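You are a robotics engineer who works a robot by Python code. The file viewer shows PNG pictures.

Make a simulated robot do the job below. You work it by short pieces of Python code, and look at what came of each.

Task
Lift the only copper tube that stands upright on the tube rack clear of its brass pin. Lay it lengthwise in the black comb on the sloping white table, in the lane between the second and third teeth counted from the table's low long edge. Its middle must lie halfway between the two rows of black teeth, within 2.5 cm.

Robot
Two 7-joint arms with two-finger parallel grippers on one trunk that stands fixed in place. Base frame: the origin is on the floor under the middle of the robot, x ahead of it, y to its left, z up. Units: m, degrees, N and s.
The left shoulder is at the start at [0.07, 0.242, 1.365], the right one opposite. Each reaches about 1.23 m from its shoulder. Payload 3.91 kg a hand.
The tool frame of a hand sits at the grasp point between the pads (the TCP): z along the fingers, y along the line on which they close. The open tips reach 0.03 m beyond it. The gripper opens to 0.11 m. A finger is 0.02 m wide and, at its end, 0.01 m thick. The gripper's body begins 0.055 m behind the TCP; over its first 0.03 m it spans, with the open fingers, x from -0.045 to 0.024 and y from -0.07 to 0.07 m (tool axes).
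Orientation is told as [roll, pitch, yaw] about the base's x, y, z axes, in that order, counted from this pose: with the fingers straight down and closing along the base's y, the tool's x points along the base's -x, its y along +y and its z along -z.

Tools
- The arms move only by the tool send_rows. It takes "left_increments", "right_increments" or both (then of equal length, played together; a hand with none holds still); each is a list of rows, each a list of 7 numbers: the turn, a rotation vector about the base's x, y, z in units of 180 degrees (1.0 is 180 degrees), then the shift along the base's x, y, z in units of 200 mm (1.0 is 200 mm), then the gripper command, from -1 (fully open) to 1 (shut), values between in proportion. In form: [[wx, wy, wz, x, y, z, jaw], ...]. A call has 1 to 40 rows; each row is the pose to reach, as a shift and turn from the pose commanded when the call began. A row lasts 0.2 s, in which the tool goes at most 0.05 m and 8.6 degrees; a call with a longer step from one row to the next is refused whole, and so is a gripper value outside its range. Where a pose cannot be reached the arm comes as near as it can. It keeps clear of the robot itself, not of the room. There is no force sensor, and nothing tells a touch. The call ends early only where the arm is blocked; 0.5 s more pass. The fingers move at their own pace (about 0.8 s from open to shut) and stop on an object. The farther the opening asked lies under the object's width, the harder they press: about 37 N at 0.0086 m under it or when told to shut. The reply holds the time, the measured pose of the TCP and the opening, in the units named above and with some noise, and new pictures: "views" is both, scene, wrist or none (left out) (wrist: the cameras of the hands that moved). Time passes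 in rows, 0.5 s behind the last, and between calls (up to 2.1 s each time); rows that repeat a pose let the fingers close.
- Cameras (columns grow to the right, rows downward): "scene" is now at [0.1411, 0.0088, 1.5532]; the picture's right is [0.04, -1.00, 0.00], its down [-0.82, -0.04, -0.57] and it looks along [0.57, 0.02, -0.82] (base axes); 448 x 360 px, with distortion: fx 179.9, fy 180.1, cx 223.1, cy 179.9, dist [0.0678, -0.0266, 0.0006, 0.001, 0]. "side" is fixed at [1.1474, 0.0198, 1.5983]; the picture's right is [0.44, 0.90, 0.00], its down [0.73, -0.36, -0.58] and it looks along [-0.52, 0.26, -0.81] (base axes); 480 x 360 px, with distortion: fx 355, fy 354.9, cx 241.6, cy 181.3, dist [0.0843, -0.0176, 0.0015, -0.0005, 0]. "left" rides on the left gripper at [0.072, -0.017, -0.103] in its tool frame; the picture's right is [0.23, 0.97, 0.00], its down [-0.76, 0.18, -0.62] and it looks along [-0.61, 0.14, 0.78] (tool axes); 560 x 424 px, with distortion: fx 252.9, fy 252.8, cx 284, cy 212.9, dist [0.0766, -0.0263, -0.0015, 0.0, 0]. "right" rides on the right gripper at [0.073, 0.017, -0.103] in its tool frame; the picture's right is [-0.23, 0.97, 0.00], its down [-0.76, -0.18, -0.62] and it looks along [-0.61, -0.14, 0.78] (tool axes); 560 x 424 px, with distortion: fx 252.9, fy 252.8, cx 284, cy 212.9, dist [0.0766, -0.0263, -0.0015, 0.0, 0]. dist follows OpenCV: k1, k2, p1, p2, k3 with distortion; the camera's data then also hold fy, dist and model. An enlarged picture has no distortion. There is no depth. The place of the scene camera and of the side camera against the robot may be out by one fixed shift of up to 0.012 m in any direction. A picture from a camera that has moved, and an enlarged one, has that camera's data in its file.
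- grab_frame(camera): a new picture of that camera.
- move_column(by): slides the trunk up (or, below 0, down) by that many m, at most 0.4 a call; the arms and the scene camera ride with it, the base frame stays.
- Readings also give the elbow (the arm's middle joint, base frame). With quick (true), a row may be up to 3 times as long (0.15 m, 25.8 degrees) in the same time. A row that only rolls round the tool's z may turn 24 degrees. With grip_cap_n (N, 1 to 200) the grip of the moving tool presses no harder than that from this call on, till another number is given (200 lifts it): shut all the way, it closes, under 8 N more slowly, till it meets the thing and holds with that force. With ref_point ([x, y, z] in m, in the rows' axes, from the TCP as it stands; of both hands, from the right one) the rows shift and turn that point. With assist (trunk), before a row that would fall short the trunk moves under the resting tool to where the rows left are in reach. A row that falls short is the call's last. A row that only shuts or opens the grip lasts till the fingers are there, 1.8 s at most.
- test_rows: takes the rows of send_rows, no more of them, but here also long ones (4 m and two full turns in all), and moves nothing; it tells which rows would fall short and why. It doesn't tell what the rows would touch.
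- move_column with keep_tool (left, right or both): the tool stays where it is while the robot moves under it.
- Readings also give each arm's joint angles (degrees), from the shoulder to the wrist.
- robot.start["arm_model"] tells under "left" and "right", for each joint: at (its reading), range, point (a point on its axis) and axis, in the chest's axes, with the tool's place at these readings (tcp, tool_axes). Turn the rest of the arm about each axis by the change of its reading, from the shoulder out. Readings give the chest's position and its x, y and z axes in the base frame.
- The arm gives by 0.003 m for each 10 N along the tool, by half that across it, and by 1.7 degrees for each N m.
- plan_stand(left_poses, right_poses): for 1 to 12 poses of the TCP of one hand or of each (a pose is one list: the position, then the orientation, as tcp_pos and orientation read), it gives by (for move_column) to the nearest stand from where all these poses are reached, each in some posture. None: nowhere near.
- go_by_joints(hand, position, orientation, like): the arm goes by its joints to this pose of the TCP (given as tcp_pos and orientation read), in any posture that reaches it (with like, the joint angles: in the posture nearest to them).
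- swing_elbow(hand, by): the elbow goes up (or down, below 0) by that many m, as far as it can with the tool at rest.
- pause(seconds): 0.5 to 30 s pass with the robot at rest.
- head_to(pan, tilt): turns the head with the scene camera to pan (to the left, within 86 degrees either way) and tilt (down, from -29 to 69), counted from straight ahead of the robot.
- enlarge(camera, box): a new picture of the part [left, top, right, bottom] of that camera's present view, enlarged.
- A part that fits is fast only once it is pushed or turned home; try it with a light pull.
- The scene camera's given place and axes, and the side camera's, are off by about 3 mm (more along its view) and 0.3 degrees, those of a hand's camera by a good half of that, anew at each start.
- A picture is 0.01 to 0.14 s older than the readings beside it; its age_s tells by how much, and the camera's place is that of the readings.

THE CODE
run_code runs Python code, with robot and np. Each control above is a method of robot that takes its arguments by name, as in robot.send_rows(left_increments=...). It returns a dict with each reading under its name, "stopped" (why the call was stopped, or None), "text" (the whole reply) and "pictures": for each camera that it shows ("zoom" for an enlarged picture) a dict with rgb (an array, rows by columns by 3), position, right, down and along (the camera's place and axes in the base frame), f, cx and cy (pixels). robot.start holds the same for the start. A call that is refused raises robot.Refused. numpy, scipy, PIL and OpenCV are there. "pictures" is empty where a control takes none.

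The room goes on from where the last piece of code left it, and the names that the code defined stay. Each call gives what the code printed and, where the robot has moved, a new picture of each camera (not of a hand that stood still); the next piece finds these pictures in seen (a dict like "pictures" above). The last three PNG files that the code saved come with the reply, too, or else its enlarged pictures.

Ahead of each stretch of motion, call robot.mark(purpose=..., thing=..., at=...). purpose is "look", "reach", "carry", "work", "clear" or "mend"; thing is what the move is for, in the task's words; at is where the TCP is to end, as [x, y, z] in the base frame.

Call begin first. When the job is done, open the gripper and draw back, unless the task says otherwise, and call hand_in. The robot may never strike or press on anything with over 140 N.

Request:
begin()

```text
The code runs in /workdir/runs/start0.
time: 0.0
left_tcp_pos: [0.6078, 0.6254, 1.1052]
left_orientation: [-0.1, 0.1, 0.0]
left_opening: 0.1101
left_joint angles: [15.2, 83.3, -17.2, 110.7, 83.1, -90.3, 22.5]
left_elbow: [0.1213, 0.78, 1.3046]
right_tcp_pos: [0.6397, -0.045, 1.0889]
right_orientation: [-0.1, 0.1, 0.0]
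right_opening: 0.11
right_joint angles: [54.8, 30.4, -58.7, 118.3, -113.0, 112.7, -105.3]
right_elbow: [0.4756, -0.4873, 1.102]
trunk travel left (down, up): [-0.81, 0.13]
chest position: [0.0093, 0.0044, 1.3646]
chest axes: [[1.0, 0.0004, -0.0076], [-0.0004, 1.0, -0.0034], [0.0076, 0.0034, 1.0]]
head pan, tilt: [2.5, 54.6]
at 0 s; pictures: scene, right, left, side
```

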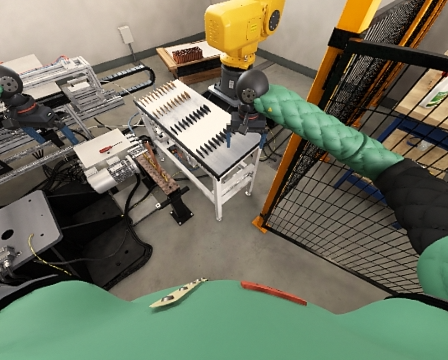

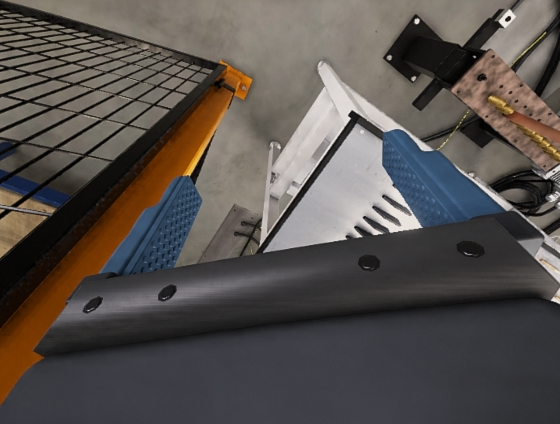

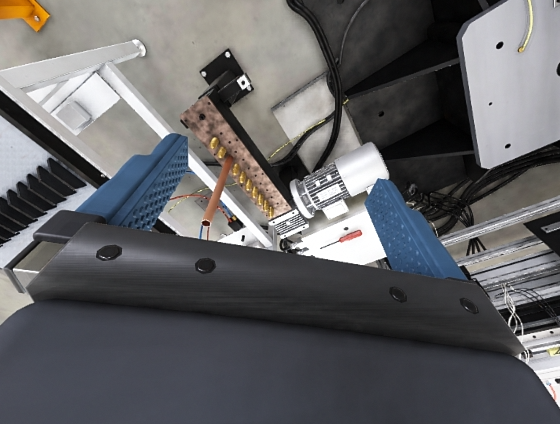

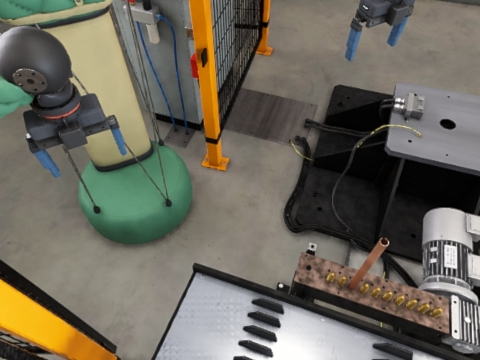

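```python
import json
print(robot.start.keys())
for k,v in robot.start.items():
    if k not in ('pictures',): print(k, v)
for c,p in robot.start['pictures'].items():
    print(c,{k:(v if k!='rgb' else v.shape) for k,v in p.items()})
z1=robot.enlarge(camera='scene',box=[120,60,280,190])
z2=robot.enlarge(camera='scene',box=[120,120,200,200])
z3=robot.enlarge(camera='side',box=[280,220,470,360])
print(z1['text'])
print({k:(v if k!='rgb' else v.shape) for k,v in z1['pictures']['zoom'].items()})
```

```text
dict_keys(['stopped', 'text', 'time', 'left_tcp_pos', 'left_orientation', 'left_opening', 'left_joint angles', 'left_elbow', 'right_tcp_pos', 'right_orientation', 'right_opening', 'right_joint angles', 'right_elbow', 'trunk travel left (down, up)', 'chest position', 'chest axes', 'head pan, tilt', 'pictures', 'arm_model'])
stopped None
text time: 0.0
left_tcp_pos: [0.6078, 0.6254, 1.1052]
left_orientation: [-0.1, 0.1, 0.0]
left_opening: 0.1101
left_joint angles: [15.2, 83.3, -17.2, 110.7, 83.1, -90.3, 22.5]
left_elbow: [0.1213, 0.78, 1.3046]
right_tcp_pos: [0.6397, -0.045, 1.0889]
right_orientation: [-0.1, 0.1, 0.0]
right_opening: 0.11
right_joint angles: [54.8, 30.4, -58.7, 118.3, -113.0, 112.7, -105.3]
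right_elbow: [0.4756, -0.4873, 1.102]
trunk travel left (down, up): [-0.81, 0.13]
chest position: [0.0093, 0.0044, 1.3646]
chest axes: [[1.0, 0.0004, -0.0076], [-0.0004, 1.0, -0.0034], [0.0076, 0.0034, 1.0]]
head pan, tilt: [2.5, 54.6]
time 0.0
left_tcp_pos [0.6078, 0.6254, 1.1052]
left_orientation [-0.1, 0.1, 0.0]
left_opening 0.1101
left_joint angles [15.2, 83.3, -17.2, 110.7, 83.1, -90.3, 22.5]
left_elbow [0.1213, 0.78, 1.3046]
right_tcp_pos [0.6397, -0.045, 1.0889]
right_orientation [-0.1, 0.1, 0.0]
right_opening 0.11
right_joint angles [54.8, 30.4, -58.7, 118.3, -113.0, 112.7, -105.3]
right_elbow [0.4756, -0.4873, 1.102]
trunk travel left (down, up) [-0.81, 0.13]
chest position [0.0093, 0.0044, 1.3646]
chest axes [[1.0, 0.0004, -0.0076], [-0.0004, 1.0, -0.0034], [0.0076, 0.0034, 1.0]]
head pan, tilt [2.5, 54.6]
arm_model {'left': {'at': [15.16, 83.35, -17.18, 110.7, 83.09, -90.26, 22.49], 'range': [[-66.0, 170.0], [-23.0, 147.0], [-147.0, 147.0], [2.0, 144.0], [-164.0, 164.0], [-115.0, 115.0], [-172.0, 172.0]], 'point': [[0.0597, 0.1512, 0.0017], [0.0597, 0.2378, 0.002], [0.0647, 0.3991, -0.0155], [0.1136, 0.7739, -0.0575], [0.2753, 0.7468, -0.0593], [0.5888, 0.6168, -0.0545], [0.5895, 0.6171, -0.1095]], 'axis': [[0.0, -1.0, -0.0034], [0.9632, -0.0009, 0.2689], [-0.0311, -0.9936, 0.1082], [-0.0293, -0.1073, -0.9938], [-0.9236, 0.3831, -0.0141], [-0.3829, -0.9237, -0.01], [-0.0126, -0.0055, 0.9999]], 'slides': [False, False, False, False, False, False, False], 'tcp': [0.5912, 0.6178, -0.2445], 'tool_axes': [[-0.9999, 0.0005, -0.0126], [0.0004, 1.0, 0.0056], [0.0126, 0.0055, -0.9999]]}, 'right': {'at': [54.77, 30.43, -58.65, 118.31, -113.02, 112.75, -105.35], 'range': [[-66.0, 170.0], [-23.0, 147.0], [-147.0, 147.0], [2.0, 144.0], [-164.0, 164.0], [-115.0, 115.0], [-172.0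, 172.0]], 'point': [[0.0597, -0.1605, 0.0007], [0.0597, -0.2472, 0.0004], [0.1745, -0.3291, -0.0798], [0.4668, -0.4928, -0.2599], [0.5395, -0.3547, -0.2097], [0.6204, -0.0535, -0.0756], [0.6211, -0.0532, -0.1305]], 'axis': [[0.0, -1.0, -0.0034], [-0.5707, 0.0028, -0.8212], [0.7081, -0.5048, -0.4938], [0.271, -0.4515, 0.8501], [0.2383, 0.8872, 0.3952], [-0.9643, 0.2644, -0.0121], [0.0141, 0.0057, -0.9999]], 'slides': [False, False, False, False, False, False, False], 'tcp': [0.623, -0.0524, -0.2655], 'tool_axes': [[-0.9999, -0.0002, -0.0141], [-0.0003, 1.0, 0.0057], [0.0141, 0.0057, -0.9999]]}}
scene {'position': array([0.1411, 0.0088, 1.5532]), 'right': array([ 0.0441, -0.999 ,  0.0031]), 'down': array([-0.8191, -0.0379, -0.5724]), 'along': array([ 0.572 ,  0.0227, -0.8199]), 'f': 179.9, 'cx': 223.1, 'cy': 179.9, 'fy': 180.1, 'dist': array([ 0.0678, -0.0266,  0.0006,  0.001 ,  0.    ]), 'model': 'radial', 'age_s': 0.05, 'rgb': (360, 448, 3)}
right {'position': array([ 0.5671, -0.0267,  1.1919]), 'right': array([ 0.2263,  0.9741, -0.0017]), 'down': array([ 0.7622, -0.176 ,  0.623 ]), 'along': array([ 0.6065, -0.1423, -0.7822]), 'f': 252.9, 'cx': 284.0, 'cy': 212.9, 'fy': 252.8, 'dist': array([ 0.0766, -0.0263, -0.0015,  0.    ,  0.    ]), 'model': 'radial', 'age_s': 0.032, 'rgb': (424, 560, 3)}
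left {'position': array([0.5353, 0.6093, 1.2087]), 'right': array([-2.272e-01,  9.739e-01, -7.000e-04]), 'down': array([0.7634, 0.1786, 0.6208]), 'along': array([ 0.6046,  0.1406, -0.7841]), 'f': 252.9, 'cx': 284.0, 'cy': 212.9, 'fy': 252.8, 'dist': array([ 0.0766, -0.0263, -0.0015,  0.    ,  0.    ]), 'model': 'radial', 'age_s': 0.052, 'rgb': (424, 560, 3)}
side {'position': array([1.1474, 0.0198, 1.5983]), 'right': array([0.4438, 0.8961, 0.    ]), 'down': array([ 0.7285, -0.3608, -0.5823]), 'along': array([-0.5219,  0.2584, -0.8129]), 'f': 355.0, 'cx': 241.6, 'cy': 181.3, 'fy': 354.9, 'dist': array([ 0.0843, -0.0176,  0.0015, -0.0005,  0.    ]), 'model': 'radial', 'age_s': 0.05, 'rgb': (360, 480, 3)}
2.82 times; it has an f, cx and cy of its own
{'position': array([0.1411, 0.0088, 1.5532]), 'right': array([ 0.0441, -0.999 ,  0.0031]), 'down': array([-0.8191, -0.0379, -0.5724]), 'along': array([ 0.572 ,  0.0227, -0.8199]), 'f': 507.3, 'cx': 287.2, 'cy': 330.0, 'age_s': 0.05, 'rgb': (358, 448, 3)}
at 0 s; pictures: 002_zoom.png, 003_zoom.png, 004_zoom.png
```

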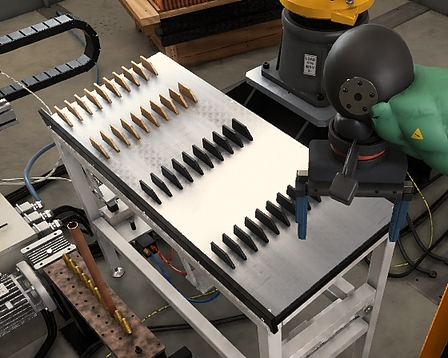

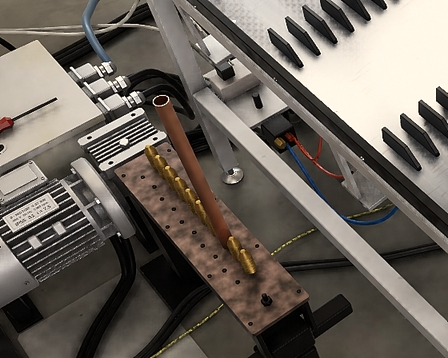

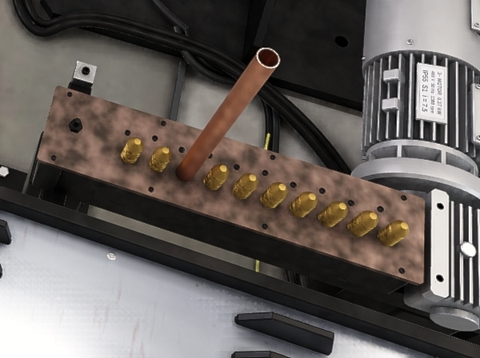

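```python
import cv2
from PIL import Image, ImageDraw
def ray(p,u,v):
    K=np.array([[p['f'],0,p['cx']],[0,p.get('fy',p['f']),p['cy']],[0,0,1.]])
    if 'dist' in p and p['dist'] is not None:
        xy=cv2.undistortPoints(np.array([[[u,v]]],float),K,np.array(p['dist'],float))[0,0]
    else: xy=np.array([(u-p['cx'])/p['f'],(v-p['cy'])/p.get('fy',p['f'])])
    d=xy[0]*np.array(p['right'])+xy[1]*np.array(p['down'])+np.array(p['along'])
    return np.array(p['position'],float), d/np.linalg.norm(d)
def proj(p,X):
    X=np.atleast_2d(X)-np.array(p['position'])
    c=np.stack([X@p['right'],X@p['down'],X@p['along']],1)
    K=np.array([[p['f'],0,p['cx']],[0,p.get('fy',p['f']),p['cy']],[0,0,1.]])
    d=np.array(p['dist'],float) if 'dist' in p and p['dist'] is not None else np.zeros(5)
    return cv2.projectPoints(c,np.zeros(3),np.zeros(3),K,d)[0][:,0]
def tri(*obs):
    A=np.zeros((3,3));b=np.zeros(3);R=[]
    for p,u,v in obs:
        o,d=ray(p,u,v);M=np.eye(3)-np.outer(d,d);A+=M;b+=M@o;R.append((o,M))
    X=np.linalg.solve(A,b)
    return X,[round(float(np.linalg.norm(M@(X-o))),4) for o,M in R]
def onplane(p,u,v,n,P0):
    o,d=ray(p,u,v);n=np.array(n,float)
    return o+d*((np.array(P0)-o)@n)/(d@n)
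def save(p,name,s=2,grid=50,pts=None):
    im=Image.fromarray(p['rgb']).resize((p['rgb'].shape[1]*s,p['rgb'].shape[0]*s),Image.BICUBIC)
    d=ImageDraw.Draw(im)
    if grid:
        for x in range(0,p['rgb'].shape[1],grid):
            d.line([((x+.5)*s,0),((x+.5)*s,8)],fill=(0,255,255));d.text(((x+.5)*s+2,8),str(x),fill=(0,255,255))
        for y in range(0,p['rgb'].shape[0],grid):
            d.line([(0,(y+.5)*s),(8,(y+.5)*s)],fill=(0,255,255));d.text((10,(y+.5)*s),str(y),fill=(0,255,255))
    if pts is not None:
        for (u,v) in proj(p,pts):
            x,y=(u+.5)*s,(v+.5)*s
            d.ellipse([x-3,y-3,x+3,y+3],outline=(255,0,255))
    im.save(name)
def zoom(cam,box): return robot.enlarge(camera=cam,box=box)['pictures']['zoom']
S=robot.start['pictures']
zs1=zoom('scene',[160,95,245,165])
zs2=zoom('scene',[128,135,203,195])
zd1=zoom('side',[170,255,310,360])
save(zs1,'a.png');save(zs2,'b.png');save(zd1,'c.png')
```

```text
at 0 s; pictures: a.png, b.png, c.png
```

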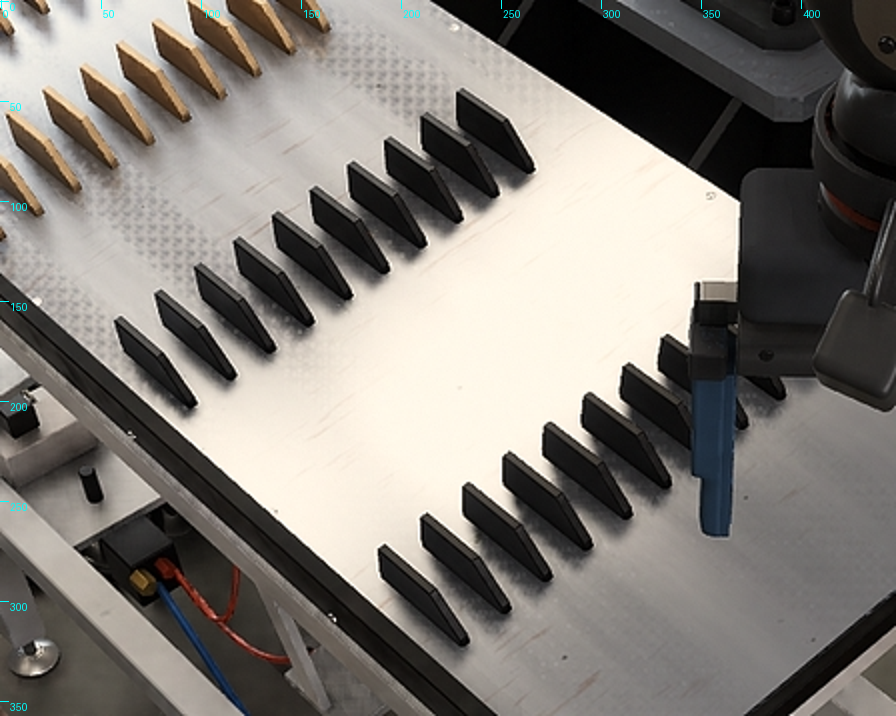

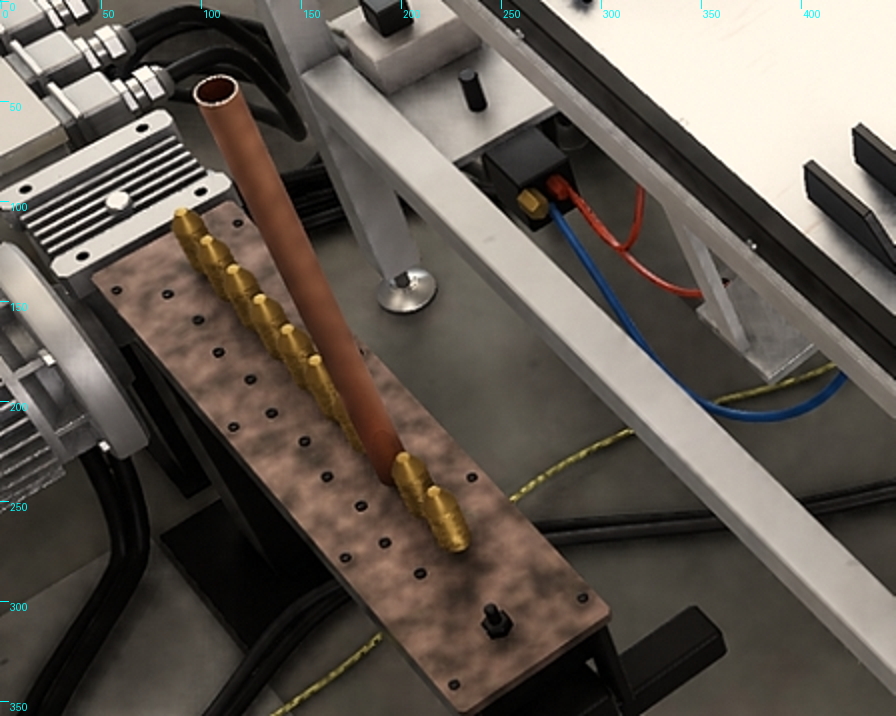

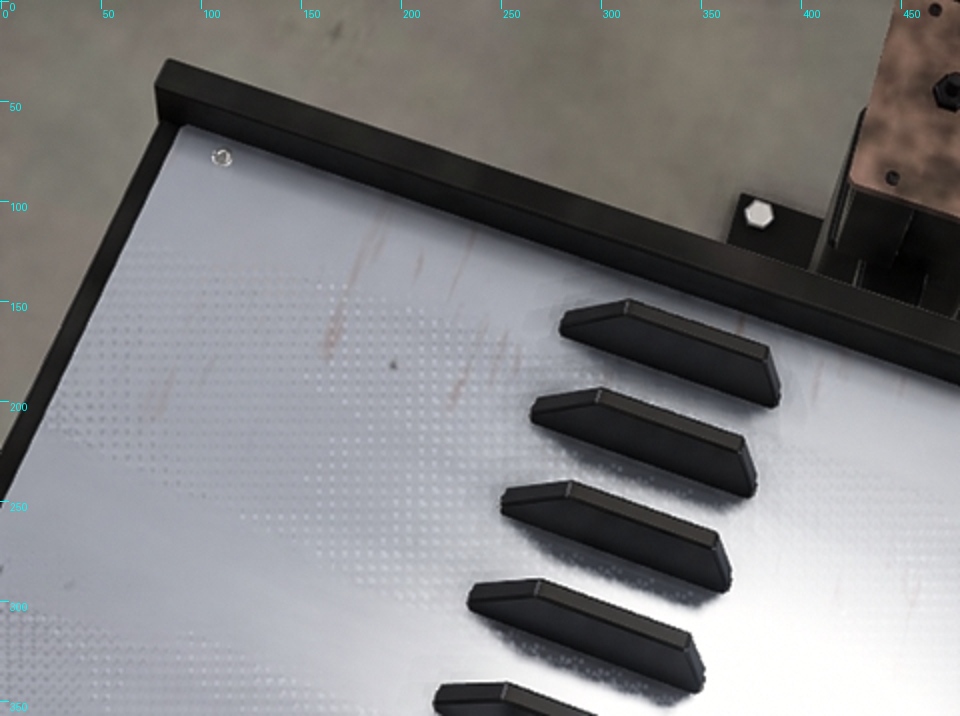

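```python
zd2=zoom('side',[290,225,450,345])
zd3=zoom('side',[350,295,450,360])
zl1=zoom('left',[160,85,320,250])
save(zd2,'a.png');save(zd3,'b.png');save(zl1,'c.png')
```

```text
at 0 s; pictures: a.png, b.png, c.png
```

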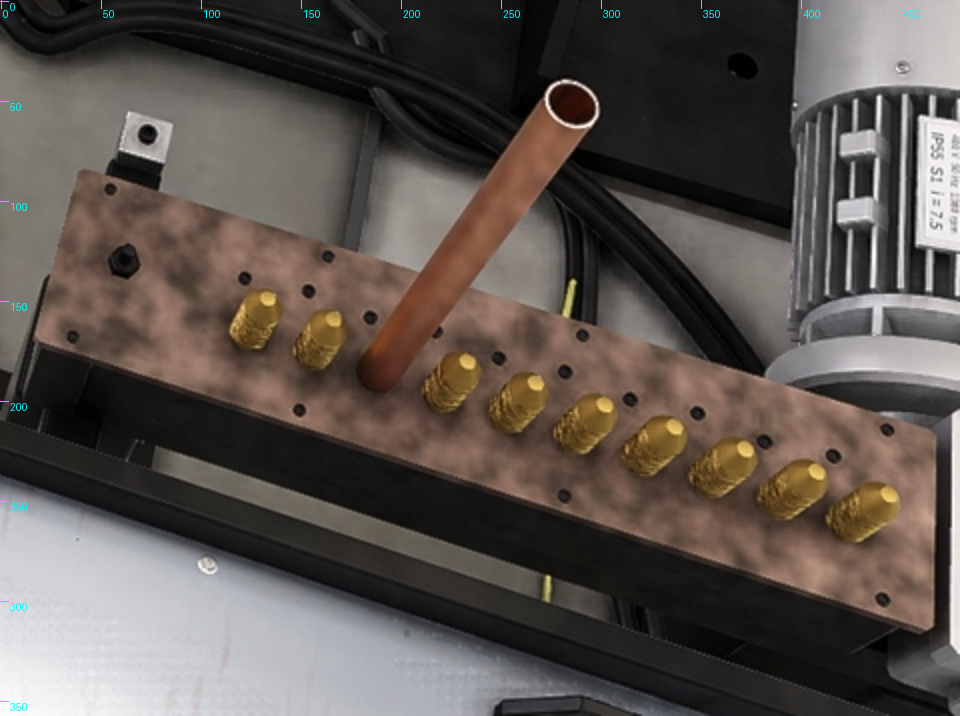

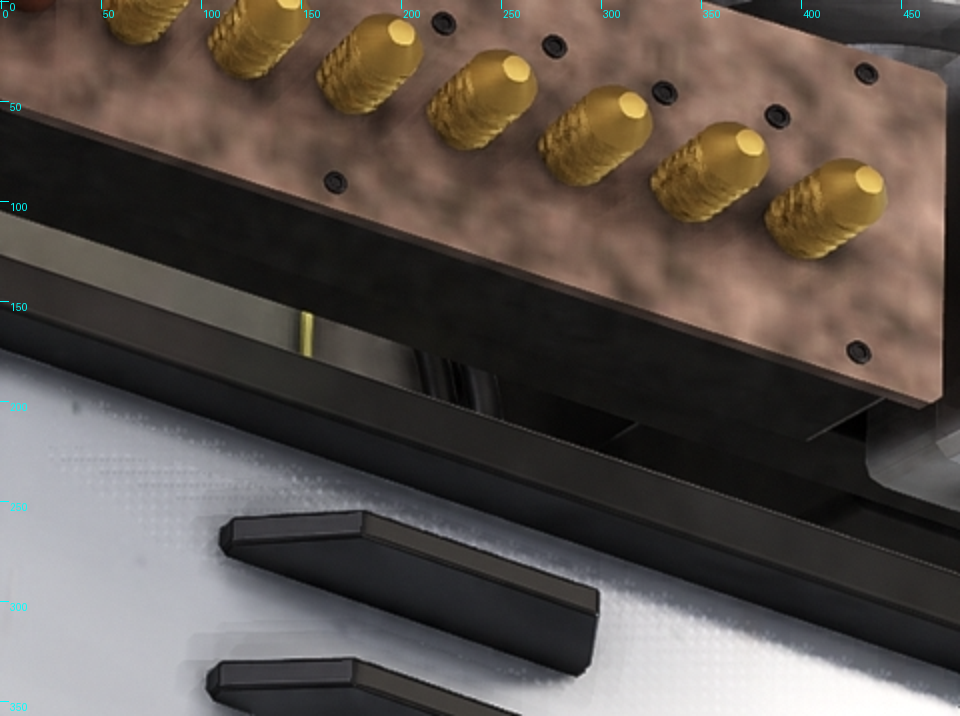

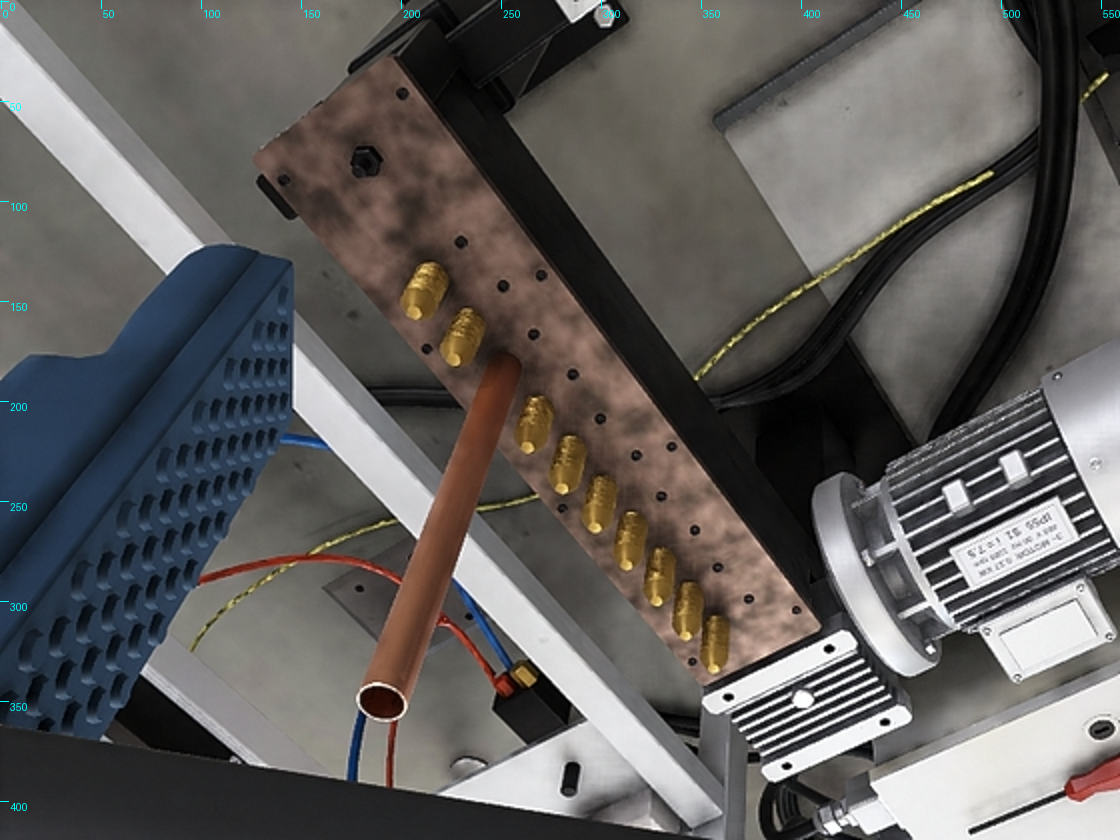

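```python
def o(p,x,y,s=2): return (p,x/s-.5,y/s-.5)
F={
'top':[(zs2,216,91),(zd2,572,104),(zl1,382,702)],
'scA':[(zs2,454,685),(zd2,110,189),(zl1,402,94)],
'scB':[(zs2,583,598),(zd2,73,337),(zl1,284,180)],
'scC':[(zs2,117,290),(zd2,887,429),(zl1,796,609)],
'scD':[(zs2,238,223),(zd2,882,600),(zl1,692,662)],
'p1':[(zs2,433,490),(zd2,268,298),(zl1,416,314)],
'p2':[(zs2,403,456),(zd2,333,319),(zl1,454,360)],
'p10':[(zs2,180,212),(zd2,889,493),(zl1,714,668)],
'h1':[(zs2,420,573),(zd2,245,278),(zl1,461,242)],
'h2':[(zs2,385,543),(zd2,309,291),(zl1,503,286)],
'h3':[(zs2,361,506),(zd2,371,317),(zl1,534,334)],
}
for k,v in F.items():
    ob=[o(*a) for a in v]
    X,r=tri(*ob)
    print(k,X.round(4),r,'| s+d',tri(ob[0],ob[1])[0].round(4),tri(ob[0],ob[1])[1],'s+l',tri(ob[0],ob[2])[0].round(4),'d+l',tri(ob[1],ob[2])[0].round(4))
zr1=zoom('right',[300,100,460,250])
zl2=zoom('left',[0,110,140,250])
zs3=zoom('scene',[165,115,225,163])
save(zr1,'a.png');save(zl2,'b.png');save(zs3,'c.png')
```

```text
top [0.9449 0.5195 0.7694] [0.0049, 0.0031, 0.0026] | s+d [0.9444 0.5164 0.7731] [0.0034, 0.0034] s+l [0.9536 0.5199 0.7605] d+l [0.943  0.5222 0.77  ]
scA [0.7892 0.4456 0.441 ] [0.0057, 0.0035, 0.0031] | s+d [0.7885 0.4425 0.4455] [0.0041, 0.0041] s+l [0.7957 0.4452 0.4282] d+l [0.788  0.4485 0.4433]
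scB [0.8543 0.3805 0.4403] [0.006, 0.0035, 0.0033] | s+d [0.8534 0.3773 0.4457] [0.0041, 0.0041] s+l [0.8616 0.3793 0.4277] d+l [0.8527 0.3837 0.4417]
scC [1.0909 0.7458 0.4393] [0.0056, 0.0036, 0.0023] | s+d [1.0901 0.7425 0.443 ] [0.0043, 0.0043] s+l [1.1041 0.7507 0.4222] d+l [1.0895 0.7483 0.4407]
scD [1.1567 0.6806 0.4389] [0.0051, 0.003, 0.0024] | s+d [1.1554 0.6774 0.4423] [0.0038, 0.0038] s+l [1.1704 0.6844 0.423 ] d+l [1.1553 0.6828 0.4405]
p1 [0.8953 0.4697 0.4911] [0.006, 0.0033, 0.0037] | s+d [0.8943 0.4657 0.4966] [0.0038, 0.0038] s+l [0.9044 0.47   0.4774] d+l [0.8936 0.4727 0.4921]
p2 [0.92   0.4937 0.4912] [0.0058, 0.0031, 0.0034] | s+d [0.919  0.4899 0.4965] [0.0037, 0.0037] s+l [0.9289 0.4943 0.478 ] d+l [0.9182 0.4966 0.492 ]
p10 [1.1185 0.6922 0.4893] [0.0053, 0.0033, 0.0023] | s+d [1.1175 0.6889 0.4929] [0.004, 0.004] s+l [1.1318 0.6961 0.4737] d+l [1.1171 0.6945 0.4905]
h1 [0.8679 0.4846 0.441 ] [0.0058, 0.0034, 0.003] | s+d [0.8673 0.4813 0.4457] [0.0041, 0.0041] s+l [0.8755 0.4847 0.428 ] d+l [0.8664 0.4874 0.4426]
h2 [0.8899 0.5121 0.4407] [0.0059, 0.0036, 0.0028] | s+d [0.8892 0.5089 0.445 ] [0.0043, 0.0043] s+l [0.8981 0.5125 0.427 ] d+l [0.8885 0.5149 0.4428]
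h3 [0.9175 0.5342 0.4406] [0.0059, 0.0035, 0.0028] | s+d [0.9168 0.5309 0.4449] [0.0043, 0.0043] s+l [0.9261 0.5349 0.4266] d+l [0.916  0.5369 0.4424]
at 0 s; pictures: a.png, b.png, c.png
```

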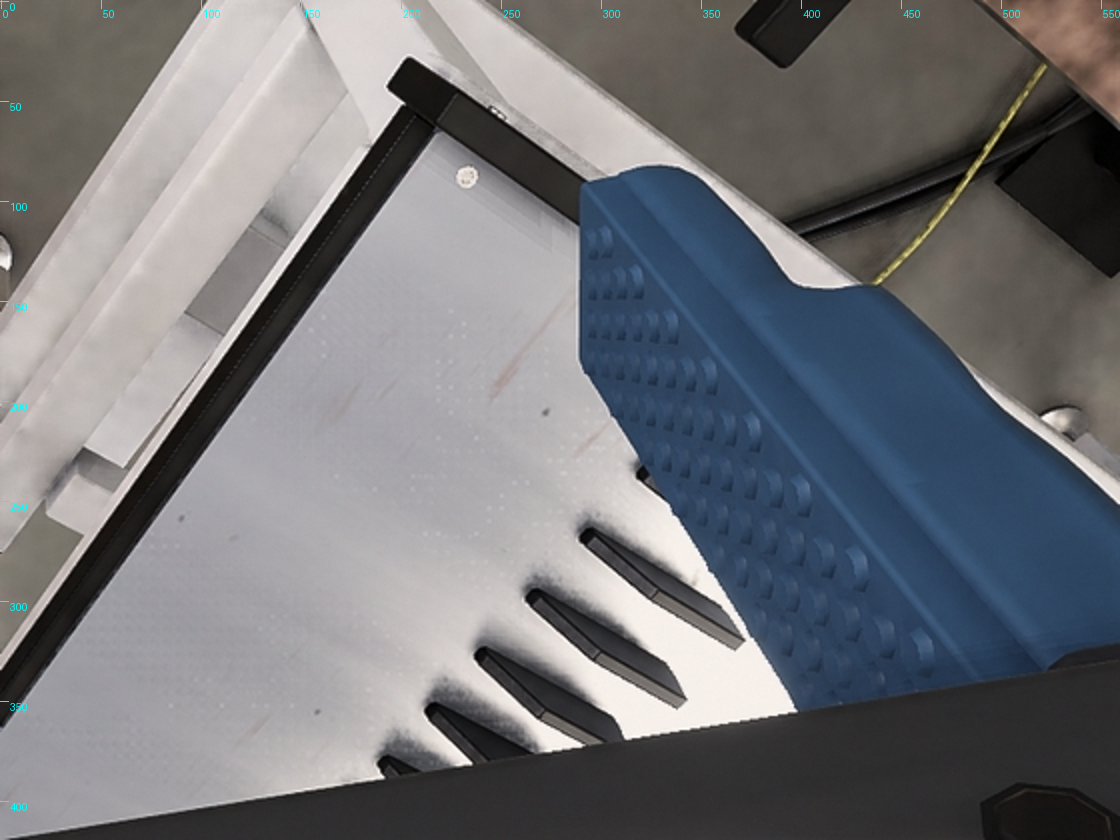

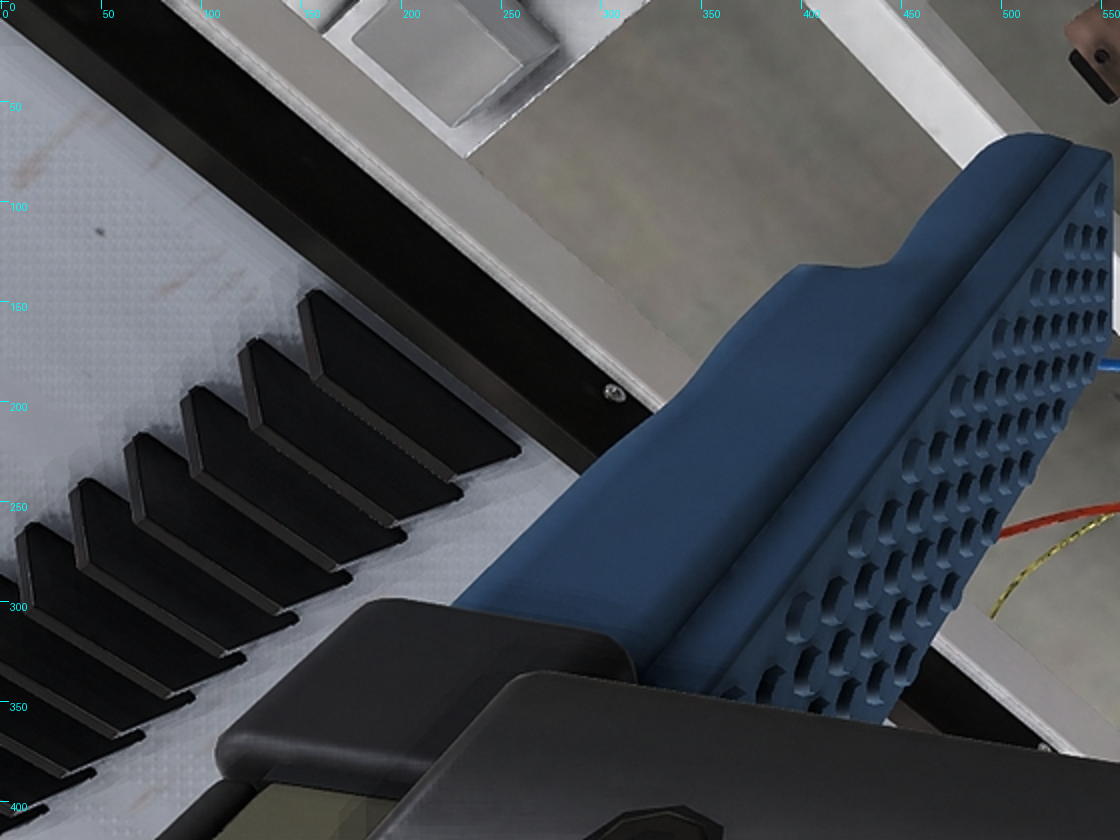

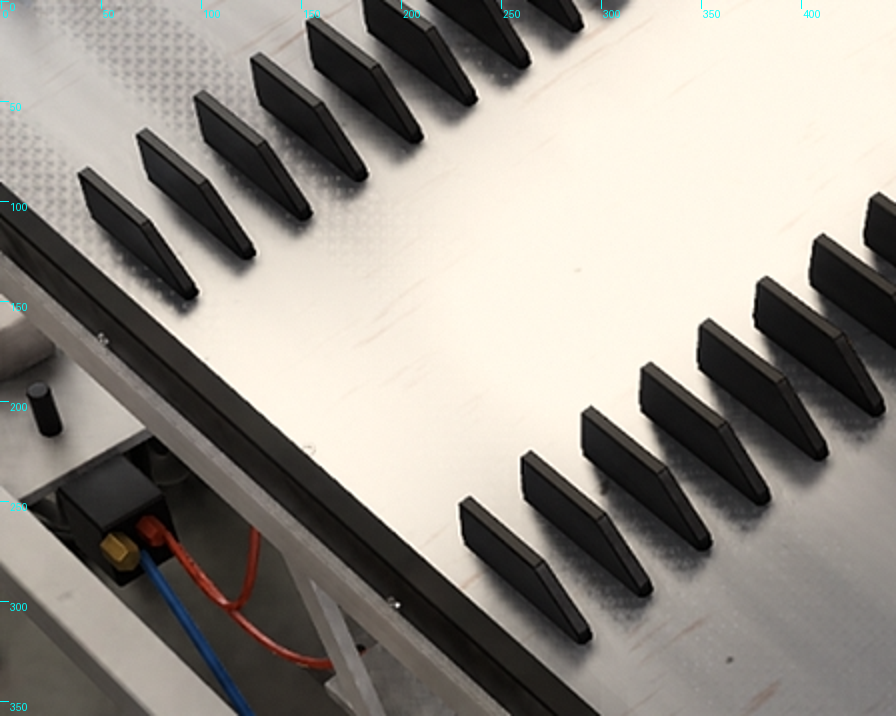

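```python
from scipy.optimize import least_squares
from scipy.spatial.transform import Rotation as Rot
for p,n in [(zs1,'scene'),(zs2,'scene'),(zs3,'scene'),(zd1,'side'),(zd2,'side'),(zd3,'side'),(zl1,'left'),(zl2,'left'),(zr1,'right')]: p['cam']=n
F.update({
'spot':[(zd1,394,365),(zr1,546,412),(zl2,100,231),(zs3,730,660)],
'cscrew':[(zd1,222,157),(zr1,467,177)],
'n1k':[(zd1,630,306),(zl2,321,380),(zs3,541,565)],
'n1f':[(zd1,766,352),(zl2,451,476),(zs3,465,500)],
'n2k':[(zd1,602,395),(zl2,256,427),(zs3,603,517),(zr1,655,595)],
'n2f':[(zd1,741,442),(zl2,394,524),(zs3,526,455),(zr1,741,644)],
'n3k':[(zd1,571,488),(zl2,197,473),(zs3,663,471),(zr1,597,654)],
'n3f':[(zd1,716,538),(zl2,335,568),(zs3,587,409),(zr1,682,703)],
'n4k':[(zd1,539,587),(zl2,140,519),(zs3,723,425),(zr1,541,714)],
'n4f':[(zd1,689,639),(zl2,278,611),(zs3,646,366)],
'f1k':[(zd3,364,522),(zs3,146,223)],
'f1f':[(zd3,598,601),(zs3,83,171)],
'f2k':[(zd3,355,671),(zs3,205,183)],
'screw2':[(zd2,208,566),(zs3,309,449)],
})
cams=['scene','side','left','right']
def adj(p,c):
    q=dict(p);R=Rot.from_rotvec(c[3:]).as_matrix()
    q['position']=np.array(p['position'])+c[:3]
    for k in('right','down','along'):q[k]=R@np.array(p[k])
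    return q
def bundle(F):
    names=list(F)
    X0=np.array([tri(*[o(*a) for a in F[k]])[0] for k in names])
    def unpack(x):
        C={n:x[6*i:6*i+6] for i,n in enumerate(cams)}
        return C,x[24:].reshape(-1,3)
    def res(x):
        C,X=unpack(x);r=[]
        for k,P in zip(names,X):
            for p,u,v in F[k]:
                q=adj(p,C[p['cam']]);d=P-q['position'];z=d@q['along']
                r+= [ (q['f']*(d@q['right'])/z+q['cx']-(u/2-.5))/0.9,(q['f']*(d@q['down'])/z+q['cy']-(v/2-.5))/0.9]
        for n in cams:
            sp,sr=(0.007,0.3) if n in('scene','side') else (0.0017,0.17)
            r+=list(C[n][:3]/sp)+list(C[n][3:]/np.radians(sr))
        return np.array(r)
    s=least_squares(res,np.r_[np.zeros(24),X0.ravel()],x_scale=0.001)
    C,X=unpack(s.x);print('rms',np.sqrt(np.mean(s.fun**2)),np.abs(s.fun).max())
    return C,dict(zip(names,X))
C,P=bundle(F)
for n in cams:print(n,(C[n][:3]*1000).round(1),np.degrees(C[n][3:]).round(2))
for k in P:print(k,P[k].round(4))
```

```text
rms 2.7193322268994655 16.46378611016227
scene [ 1. 14.  2.] [ 0.44  0.25 -1.48]
side [  7.  -16.5  -1.6] [ 0.19  0.61 -1.7 ]
left [ 0.8 -0.5  4.1] [ 0.01 -0.57 -1.02]
right [-1.2  0.6 -4.2] [-0.68  0.21  2.28]
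top [0.9557 0.5137 0.7712]
scA [0.7951 0.4442 0.448 ]
scB [0.8585 0.3777 0.4469]
scC [1.1063 0.7382 0.4417]
scD [1.17   0.6705 0.4418]
p1 [0.9023 0.4656 0.4962]
p2 [0.9277 0.489  0.4959]
p10 [1.1328 0.6834 0.4915]
h1 [0.875  0.4813 0.4469]
h2 [0.8979 0.5083 0.4462]
h3 [0.9261 0.5297 0.4457]
spot [0.8908 0.1031 0.6932]
cscrew [0.786  0.0822 0.6742]
n1k [0.9241 0.1795 0.7196]
n1f [0.9604 0.2141 0.7197]
n2k [0.9488 0.1525 0.7242]
n2f [0.9847 0.1886 0.7233]
n3k [0.9714 0.1284 0.7292]
n3f [1.008  0.1642 0.7287]
n4k [0.9947 0.1041 0.7343]
n4f [1.0307 0.1403 0.7332]
f1k [1.1401 0.3817 0.7166]
f1f [1.1784 0.4183 0.7151]
f2k [1.1635 0.3567 0.7209]
screw2 [1.0267 0.296  0.684 ]
at 0 s; pictures: none, as the robot has not moved
```

```python
for k,v in F.items():
    X,r=tri(*[o(*a) for a in v]);print(k,X.round(4),r)
```

```text
top [0.9449 0.5195 0.7694] [0.0049, 0.0031, 0.0026]
scA [0.7892 0.4456 0.441 ] [0.0057, 0.0035, 0.0031]
scB [0.8543 0.3805 0.4403] [0.006, 0.0035, 0.0033]
scC [1.0909 0.7458 0.4393] [0.0056, 0.0036, 0.0023]
scD [1.1567 0.6806 0.4389] [0.0051, 0.003, 0.0024]
p1 [0.8953 0.4697 0.4911] [0.006, 0.0033, 0.0037]
p2 [0.92   0.4937 0.4912] [0.0058, 0.0031, 0.0034]
p10 [1.1185 0.6922 0.4893] [0.0053, 0.0033, 0.0023]
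h1 [0.8679 0.4846 0.441 ] [0.0058, 0.0034, 0.003]
h2 [0.8899 0.5121 0.4407] [0.0059, 0.0036, 0.0028]
h3 [0.9175 0.5342 0.4406] [0.0059, 0.0035, 0.0028]
spot [0.8964 0.1046 0.6888] [0.0022, 0.0033, 0.0036, 0.0073]
cscrew [0.7921 0.0807 0.6841] [0.0009, 0.0009]
n1k [0.9239 0.1848 0.7152] [0.0043, 0.0042, 0.0064]
n1f [0.959  0.2207 0.7156] [0.0035, 0.0037, 0.0059]
n2k [0.9538 0.1542 0.7213] [0.0121, 0.0093, 0.0029, 0.0202]
n2f [0.9895 0.1908 0.7207] [0.0119, 0.0094, 0.0029, 0.0202]
n3k [0.9769 0.1301 0.7259] [0.0115, 0.0094, 0.0025, 0.0197]
n3f [1.0132 0.1664 0.7257] [0.0118, 0.0096, 0.0025, 0.0201]
n4k [1.0006 0.1058 0.7309] [0.0112, 0.0099, 0.0024, 0.0199]
n4f [1.0311 0.1486 0.7289] [0.0036, 0.0038, 0.0058]
f1k [1.1314 0.3899 0.7193] [0.0035, 0.0035]
f1f [1.1685 0.4275 0.7181] [0.0034, 0.0034]
f2k [1.1553 0.3657 0.7239] [0.0034, 0.0034]
screw2 [1.0213 0.3012 0.6858] [0.0034, 0.0034]
at 0 s; pictures: none, as the robot has not moved
```

```python
F['n2k']=F['n2k'][:3];F['n2f']=F['n2f'][:3]
F['n3k']=F['n3k'][:3]+[(zr1,655,595)];F['n3f']=F['n3f'][:3]+[(zr1,741,644)]
F['n4k']=F['n4k'][:3]+[(zr1,597,654)];F['n4f']=F['n4f'][:3]+[(zr1,682,703)]
C,P=bundle(F)
for n in cams:print(n,(C[n][:3]*1000).round(1),np.degrees(C[n][3:]).round(2))
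for k in P:print(k,P[k].round(4))
```

```text
rms 0.3164353801973239 1.099841277240419
scene [-0.1  7.7 -6.1] [ 0.18 -0.01 -0.09]
side [ 3.1  1.9 -6. ] [-0.    0.05  0.08]
left [-0.5  0.2  0.4] [-0.01  0.02  0.02]
right [ 0.4 -0.7  0.3] [-0.05 -0.06 -0.05]
top [0.9453 0.522  0.767 ]
scA [0.7893 0.4485 0.4394]
scB [0.8543 0.3835 0.4388]
scC [1.091  0.7487 0.4373]
scD [1.1565 0.6833 0.4371]
p1 [0.8954 0.4725 0.4893]
p2 [0.92   0.4965 0.4893]
p10 [1.1186 0.6949 0.4873]
h1 [0.868  0.4875 0.4393]
h2 [0.89   0.515  0.4389]
h3 [0.9176 0.537  0.4388]
spot [0.8974 0.1068 0.6864]
cscrew [0.7951 0.0812 0.6799]
n1k [0.9239 0.1882 0.7134]
n1f [0.959  0.2238 0.7137]
n2k [0.9475 0.1637 0.7185]
n2f [0.9831 0.2002 0.7181]
n3k [0.9711 0.1396 0.7229]
n3f [1.0071 0.176  0.7227]
n4k [0.995  0.1154 0.7271]
n4f [1.031  0.1519 0.7271]
f1k [1.1331 0.396  0.7121]
f1f [1.1702 0.4336 0.7109]
f2k [1.1571 0.3718 0.7166]
screw2 [1.0228 0.3072 0.6785]
at 0 s; pictures: none, as the robot has not moved
```

```python
R0=np.diag([-1.,1,-1])
def ori2R(e): return Rot.from_euler('xyz',e,degrees=True).as_matrix()@R0
def R2ori(R): return Rot.from_matrix(R@R0.T).as_euler('xyz',degrees=True)
U=(P['f1k']-P['n1k']+P['f1f']-P['n1f']+P['f2k']-P['n2k']);U/=np.linalg.norm(U)
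V=(P['n4k']+P['n4f']-P['n1k']-P['n1f'])/6;print('pitch',np.linalg.norm(V),'U',U,np.degrees(np.arctan2(U[1],U[0])))
V/=np.linalg.norm(V);print('V',V,np.degrees(np.arcsin(V[2])),U@V)
for k in P: 
    N=np.cross(V,U);print(k,(np.array([U,V,N])@P[k]).round(4))
import warnings;warnings.filterwarnings('ignore')
for psi in (0,20,45):
    print(psi,robot.plan_stand(left_poses=[[0.925,0.515,0.605,0,-90,psi],[1.06,0.28,0.72,-8,0,45],[1.06,0.28,0.85,-8,0,45]])['text'])
za=zoom('scene',[0,60,224,300]);zb=zoom('side',[280,60,480,260]);zc=zoom('left',[280,0,560,260])
save(za,'a.png');save(zb,'b.png');save(zc,'c.png')
```

```text
pitch 0.03421999279680855 U [ 0.70945742  0.70471645 -0.00670017] 44.80791861798717
V [ 0.69716651 -0.70462484  0.13214645] 7.593645273201252 -0.0028361656288941675
top [1.0334 0.3926 0.7281]
scA [0.8731 0.2923 0.4099]
scB [0.8734 0.3833 0.3971]
scC [1.2987 0.2909 0.4107]
scD [1.2991 0.3826 0.3983]
p1 [0.9649 0.3559 0.4523]
p2 [0.9993 0.3562 0.4526]
p10 [1.28   0.3545 0.4525]
h1 [0.9564 0.3197 0.4067]
h2 [0.9914 0.3157 0.4071]
h3 [1.0265 0.3193 0.4066]
spot [0.7073 0.6411 0.6116]
cscrew [0.6167 0.5869 0.6116]
n1k [0.7833 0.6057 0.644 ]
n1f [0.8333 0.6052 0.6447]
n2k [0.7827 0.6402 0.6446]
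n2f [0.8337 0.6392 0.6446]
n3k [0.7825 0.6742 0.6445]
n3f [0.8337 0.6736 0.6447]
n4k [0.7824 0.7084 0.6441]
n4f [0.8337 0.7078 0.6445]
f1k [1.0781 0.605  0.6447]
f1f [1.131  0.6042 0.6439]
f2k [1.0782 0.6394 0.6446]
screw2 [0.9376 0.5863 0.6123]
0 by: -0.4
20 by: -0.4
45 by: -0.4
at 0 s; pictures: scene, side, a.png, b.png, c.png
```

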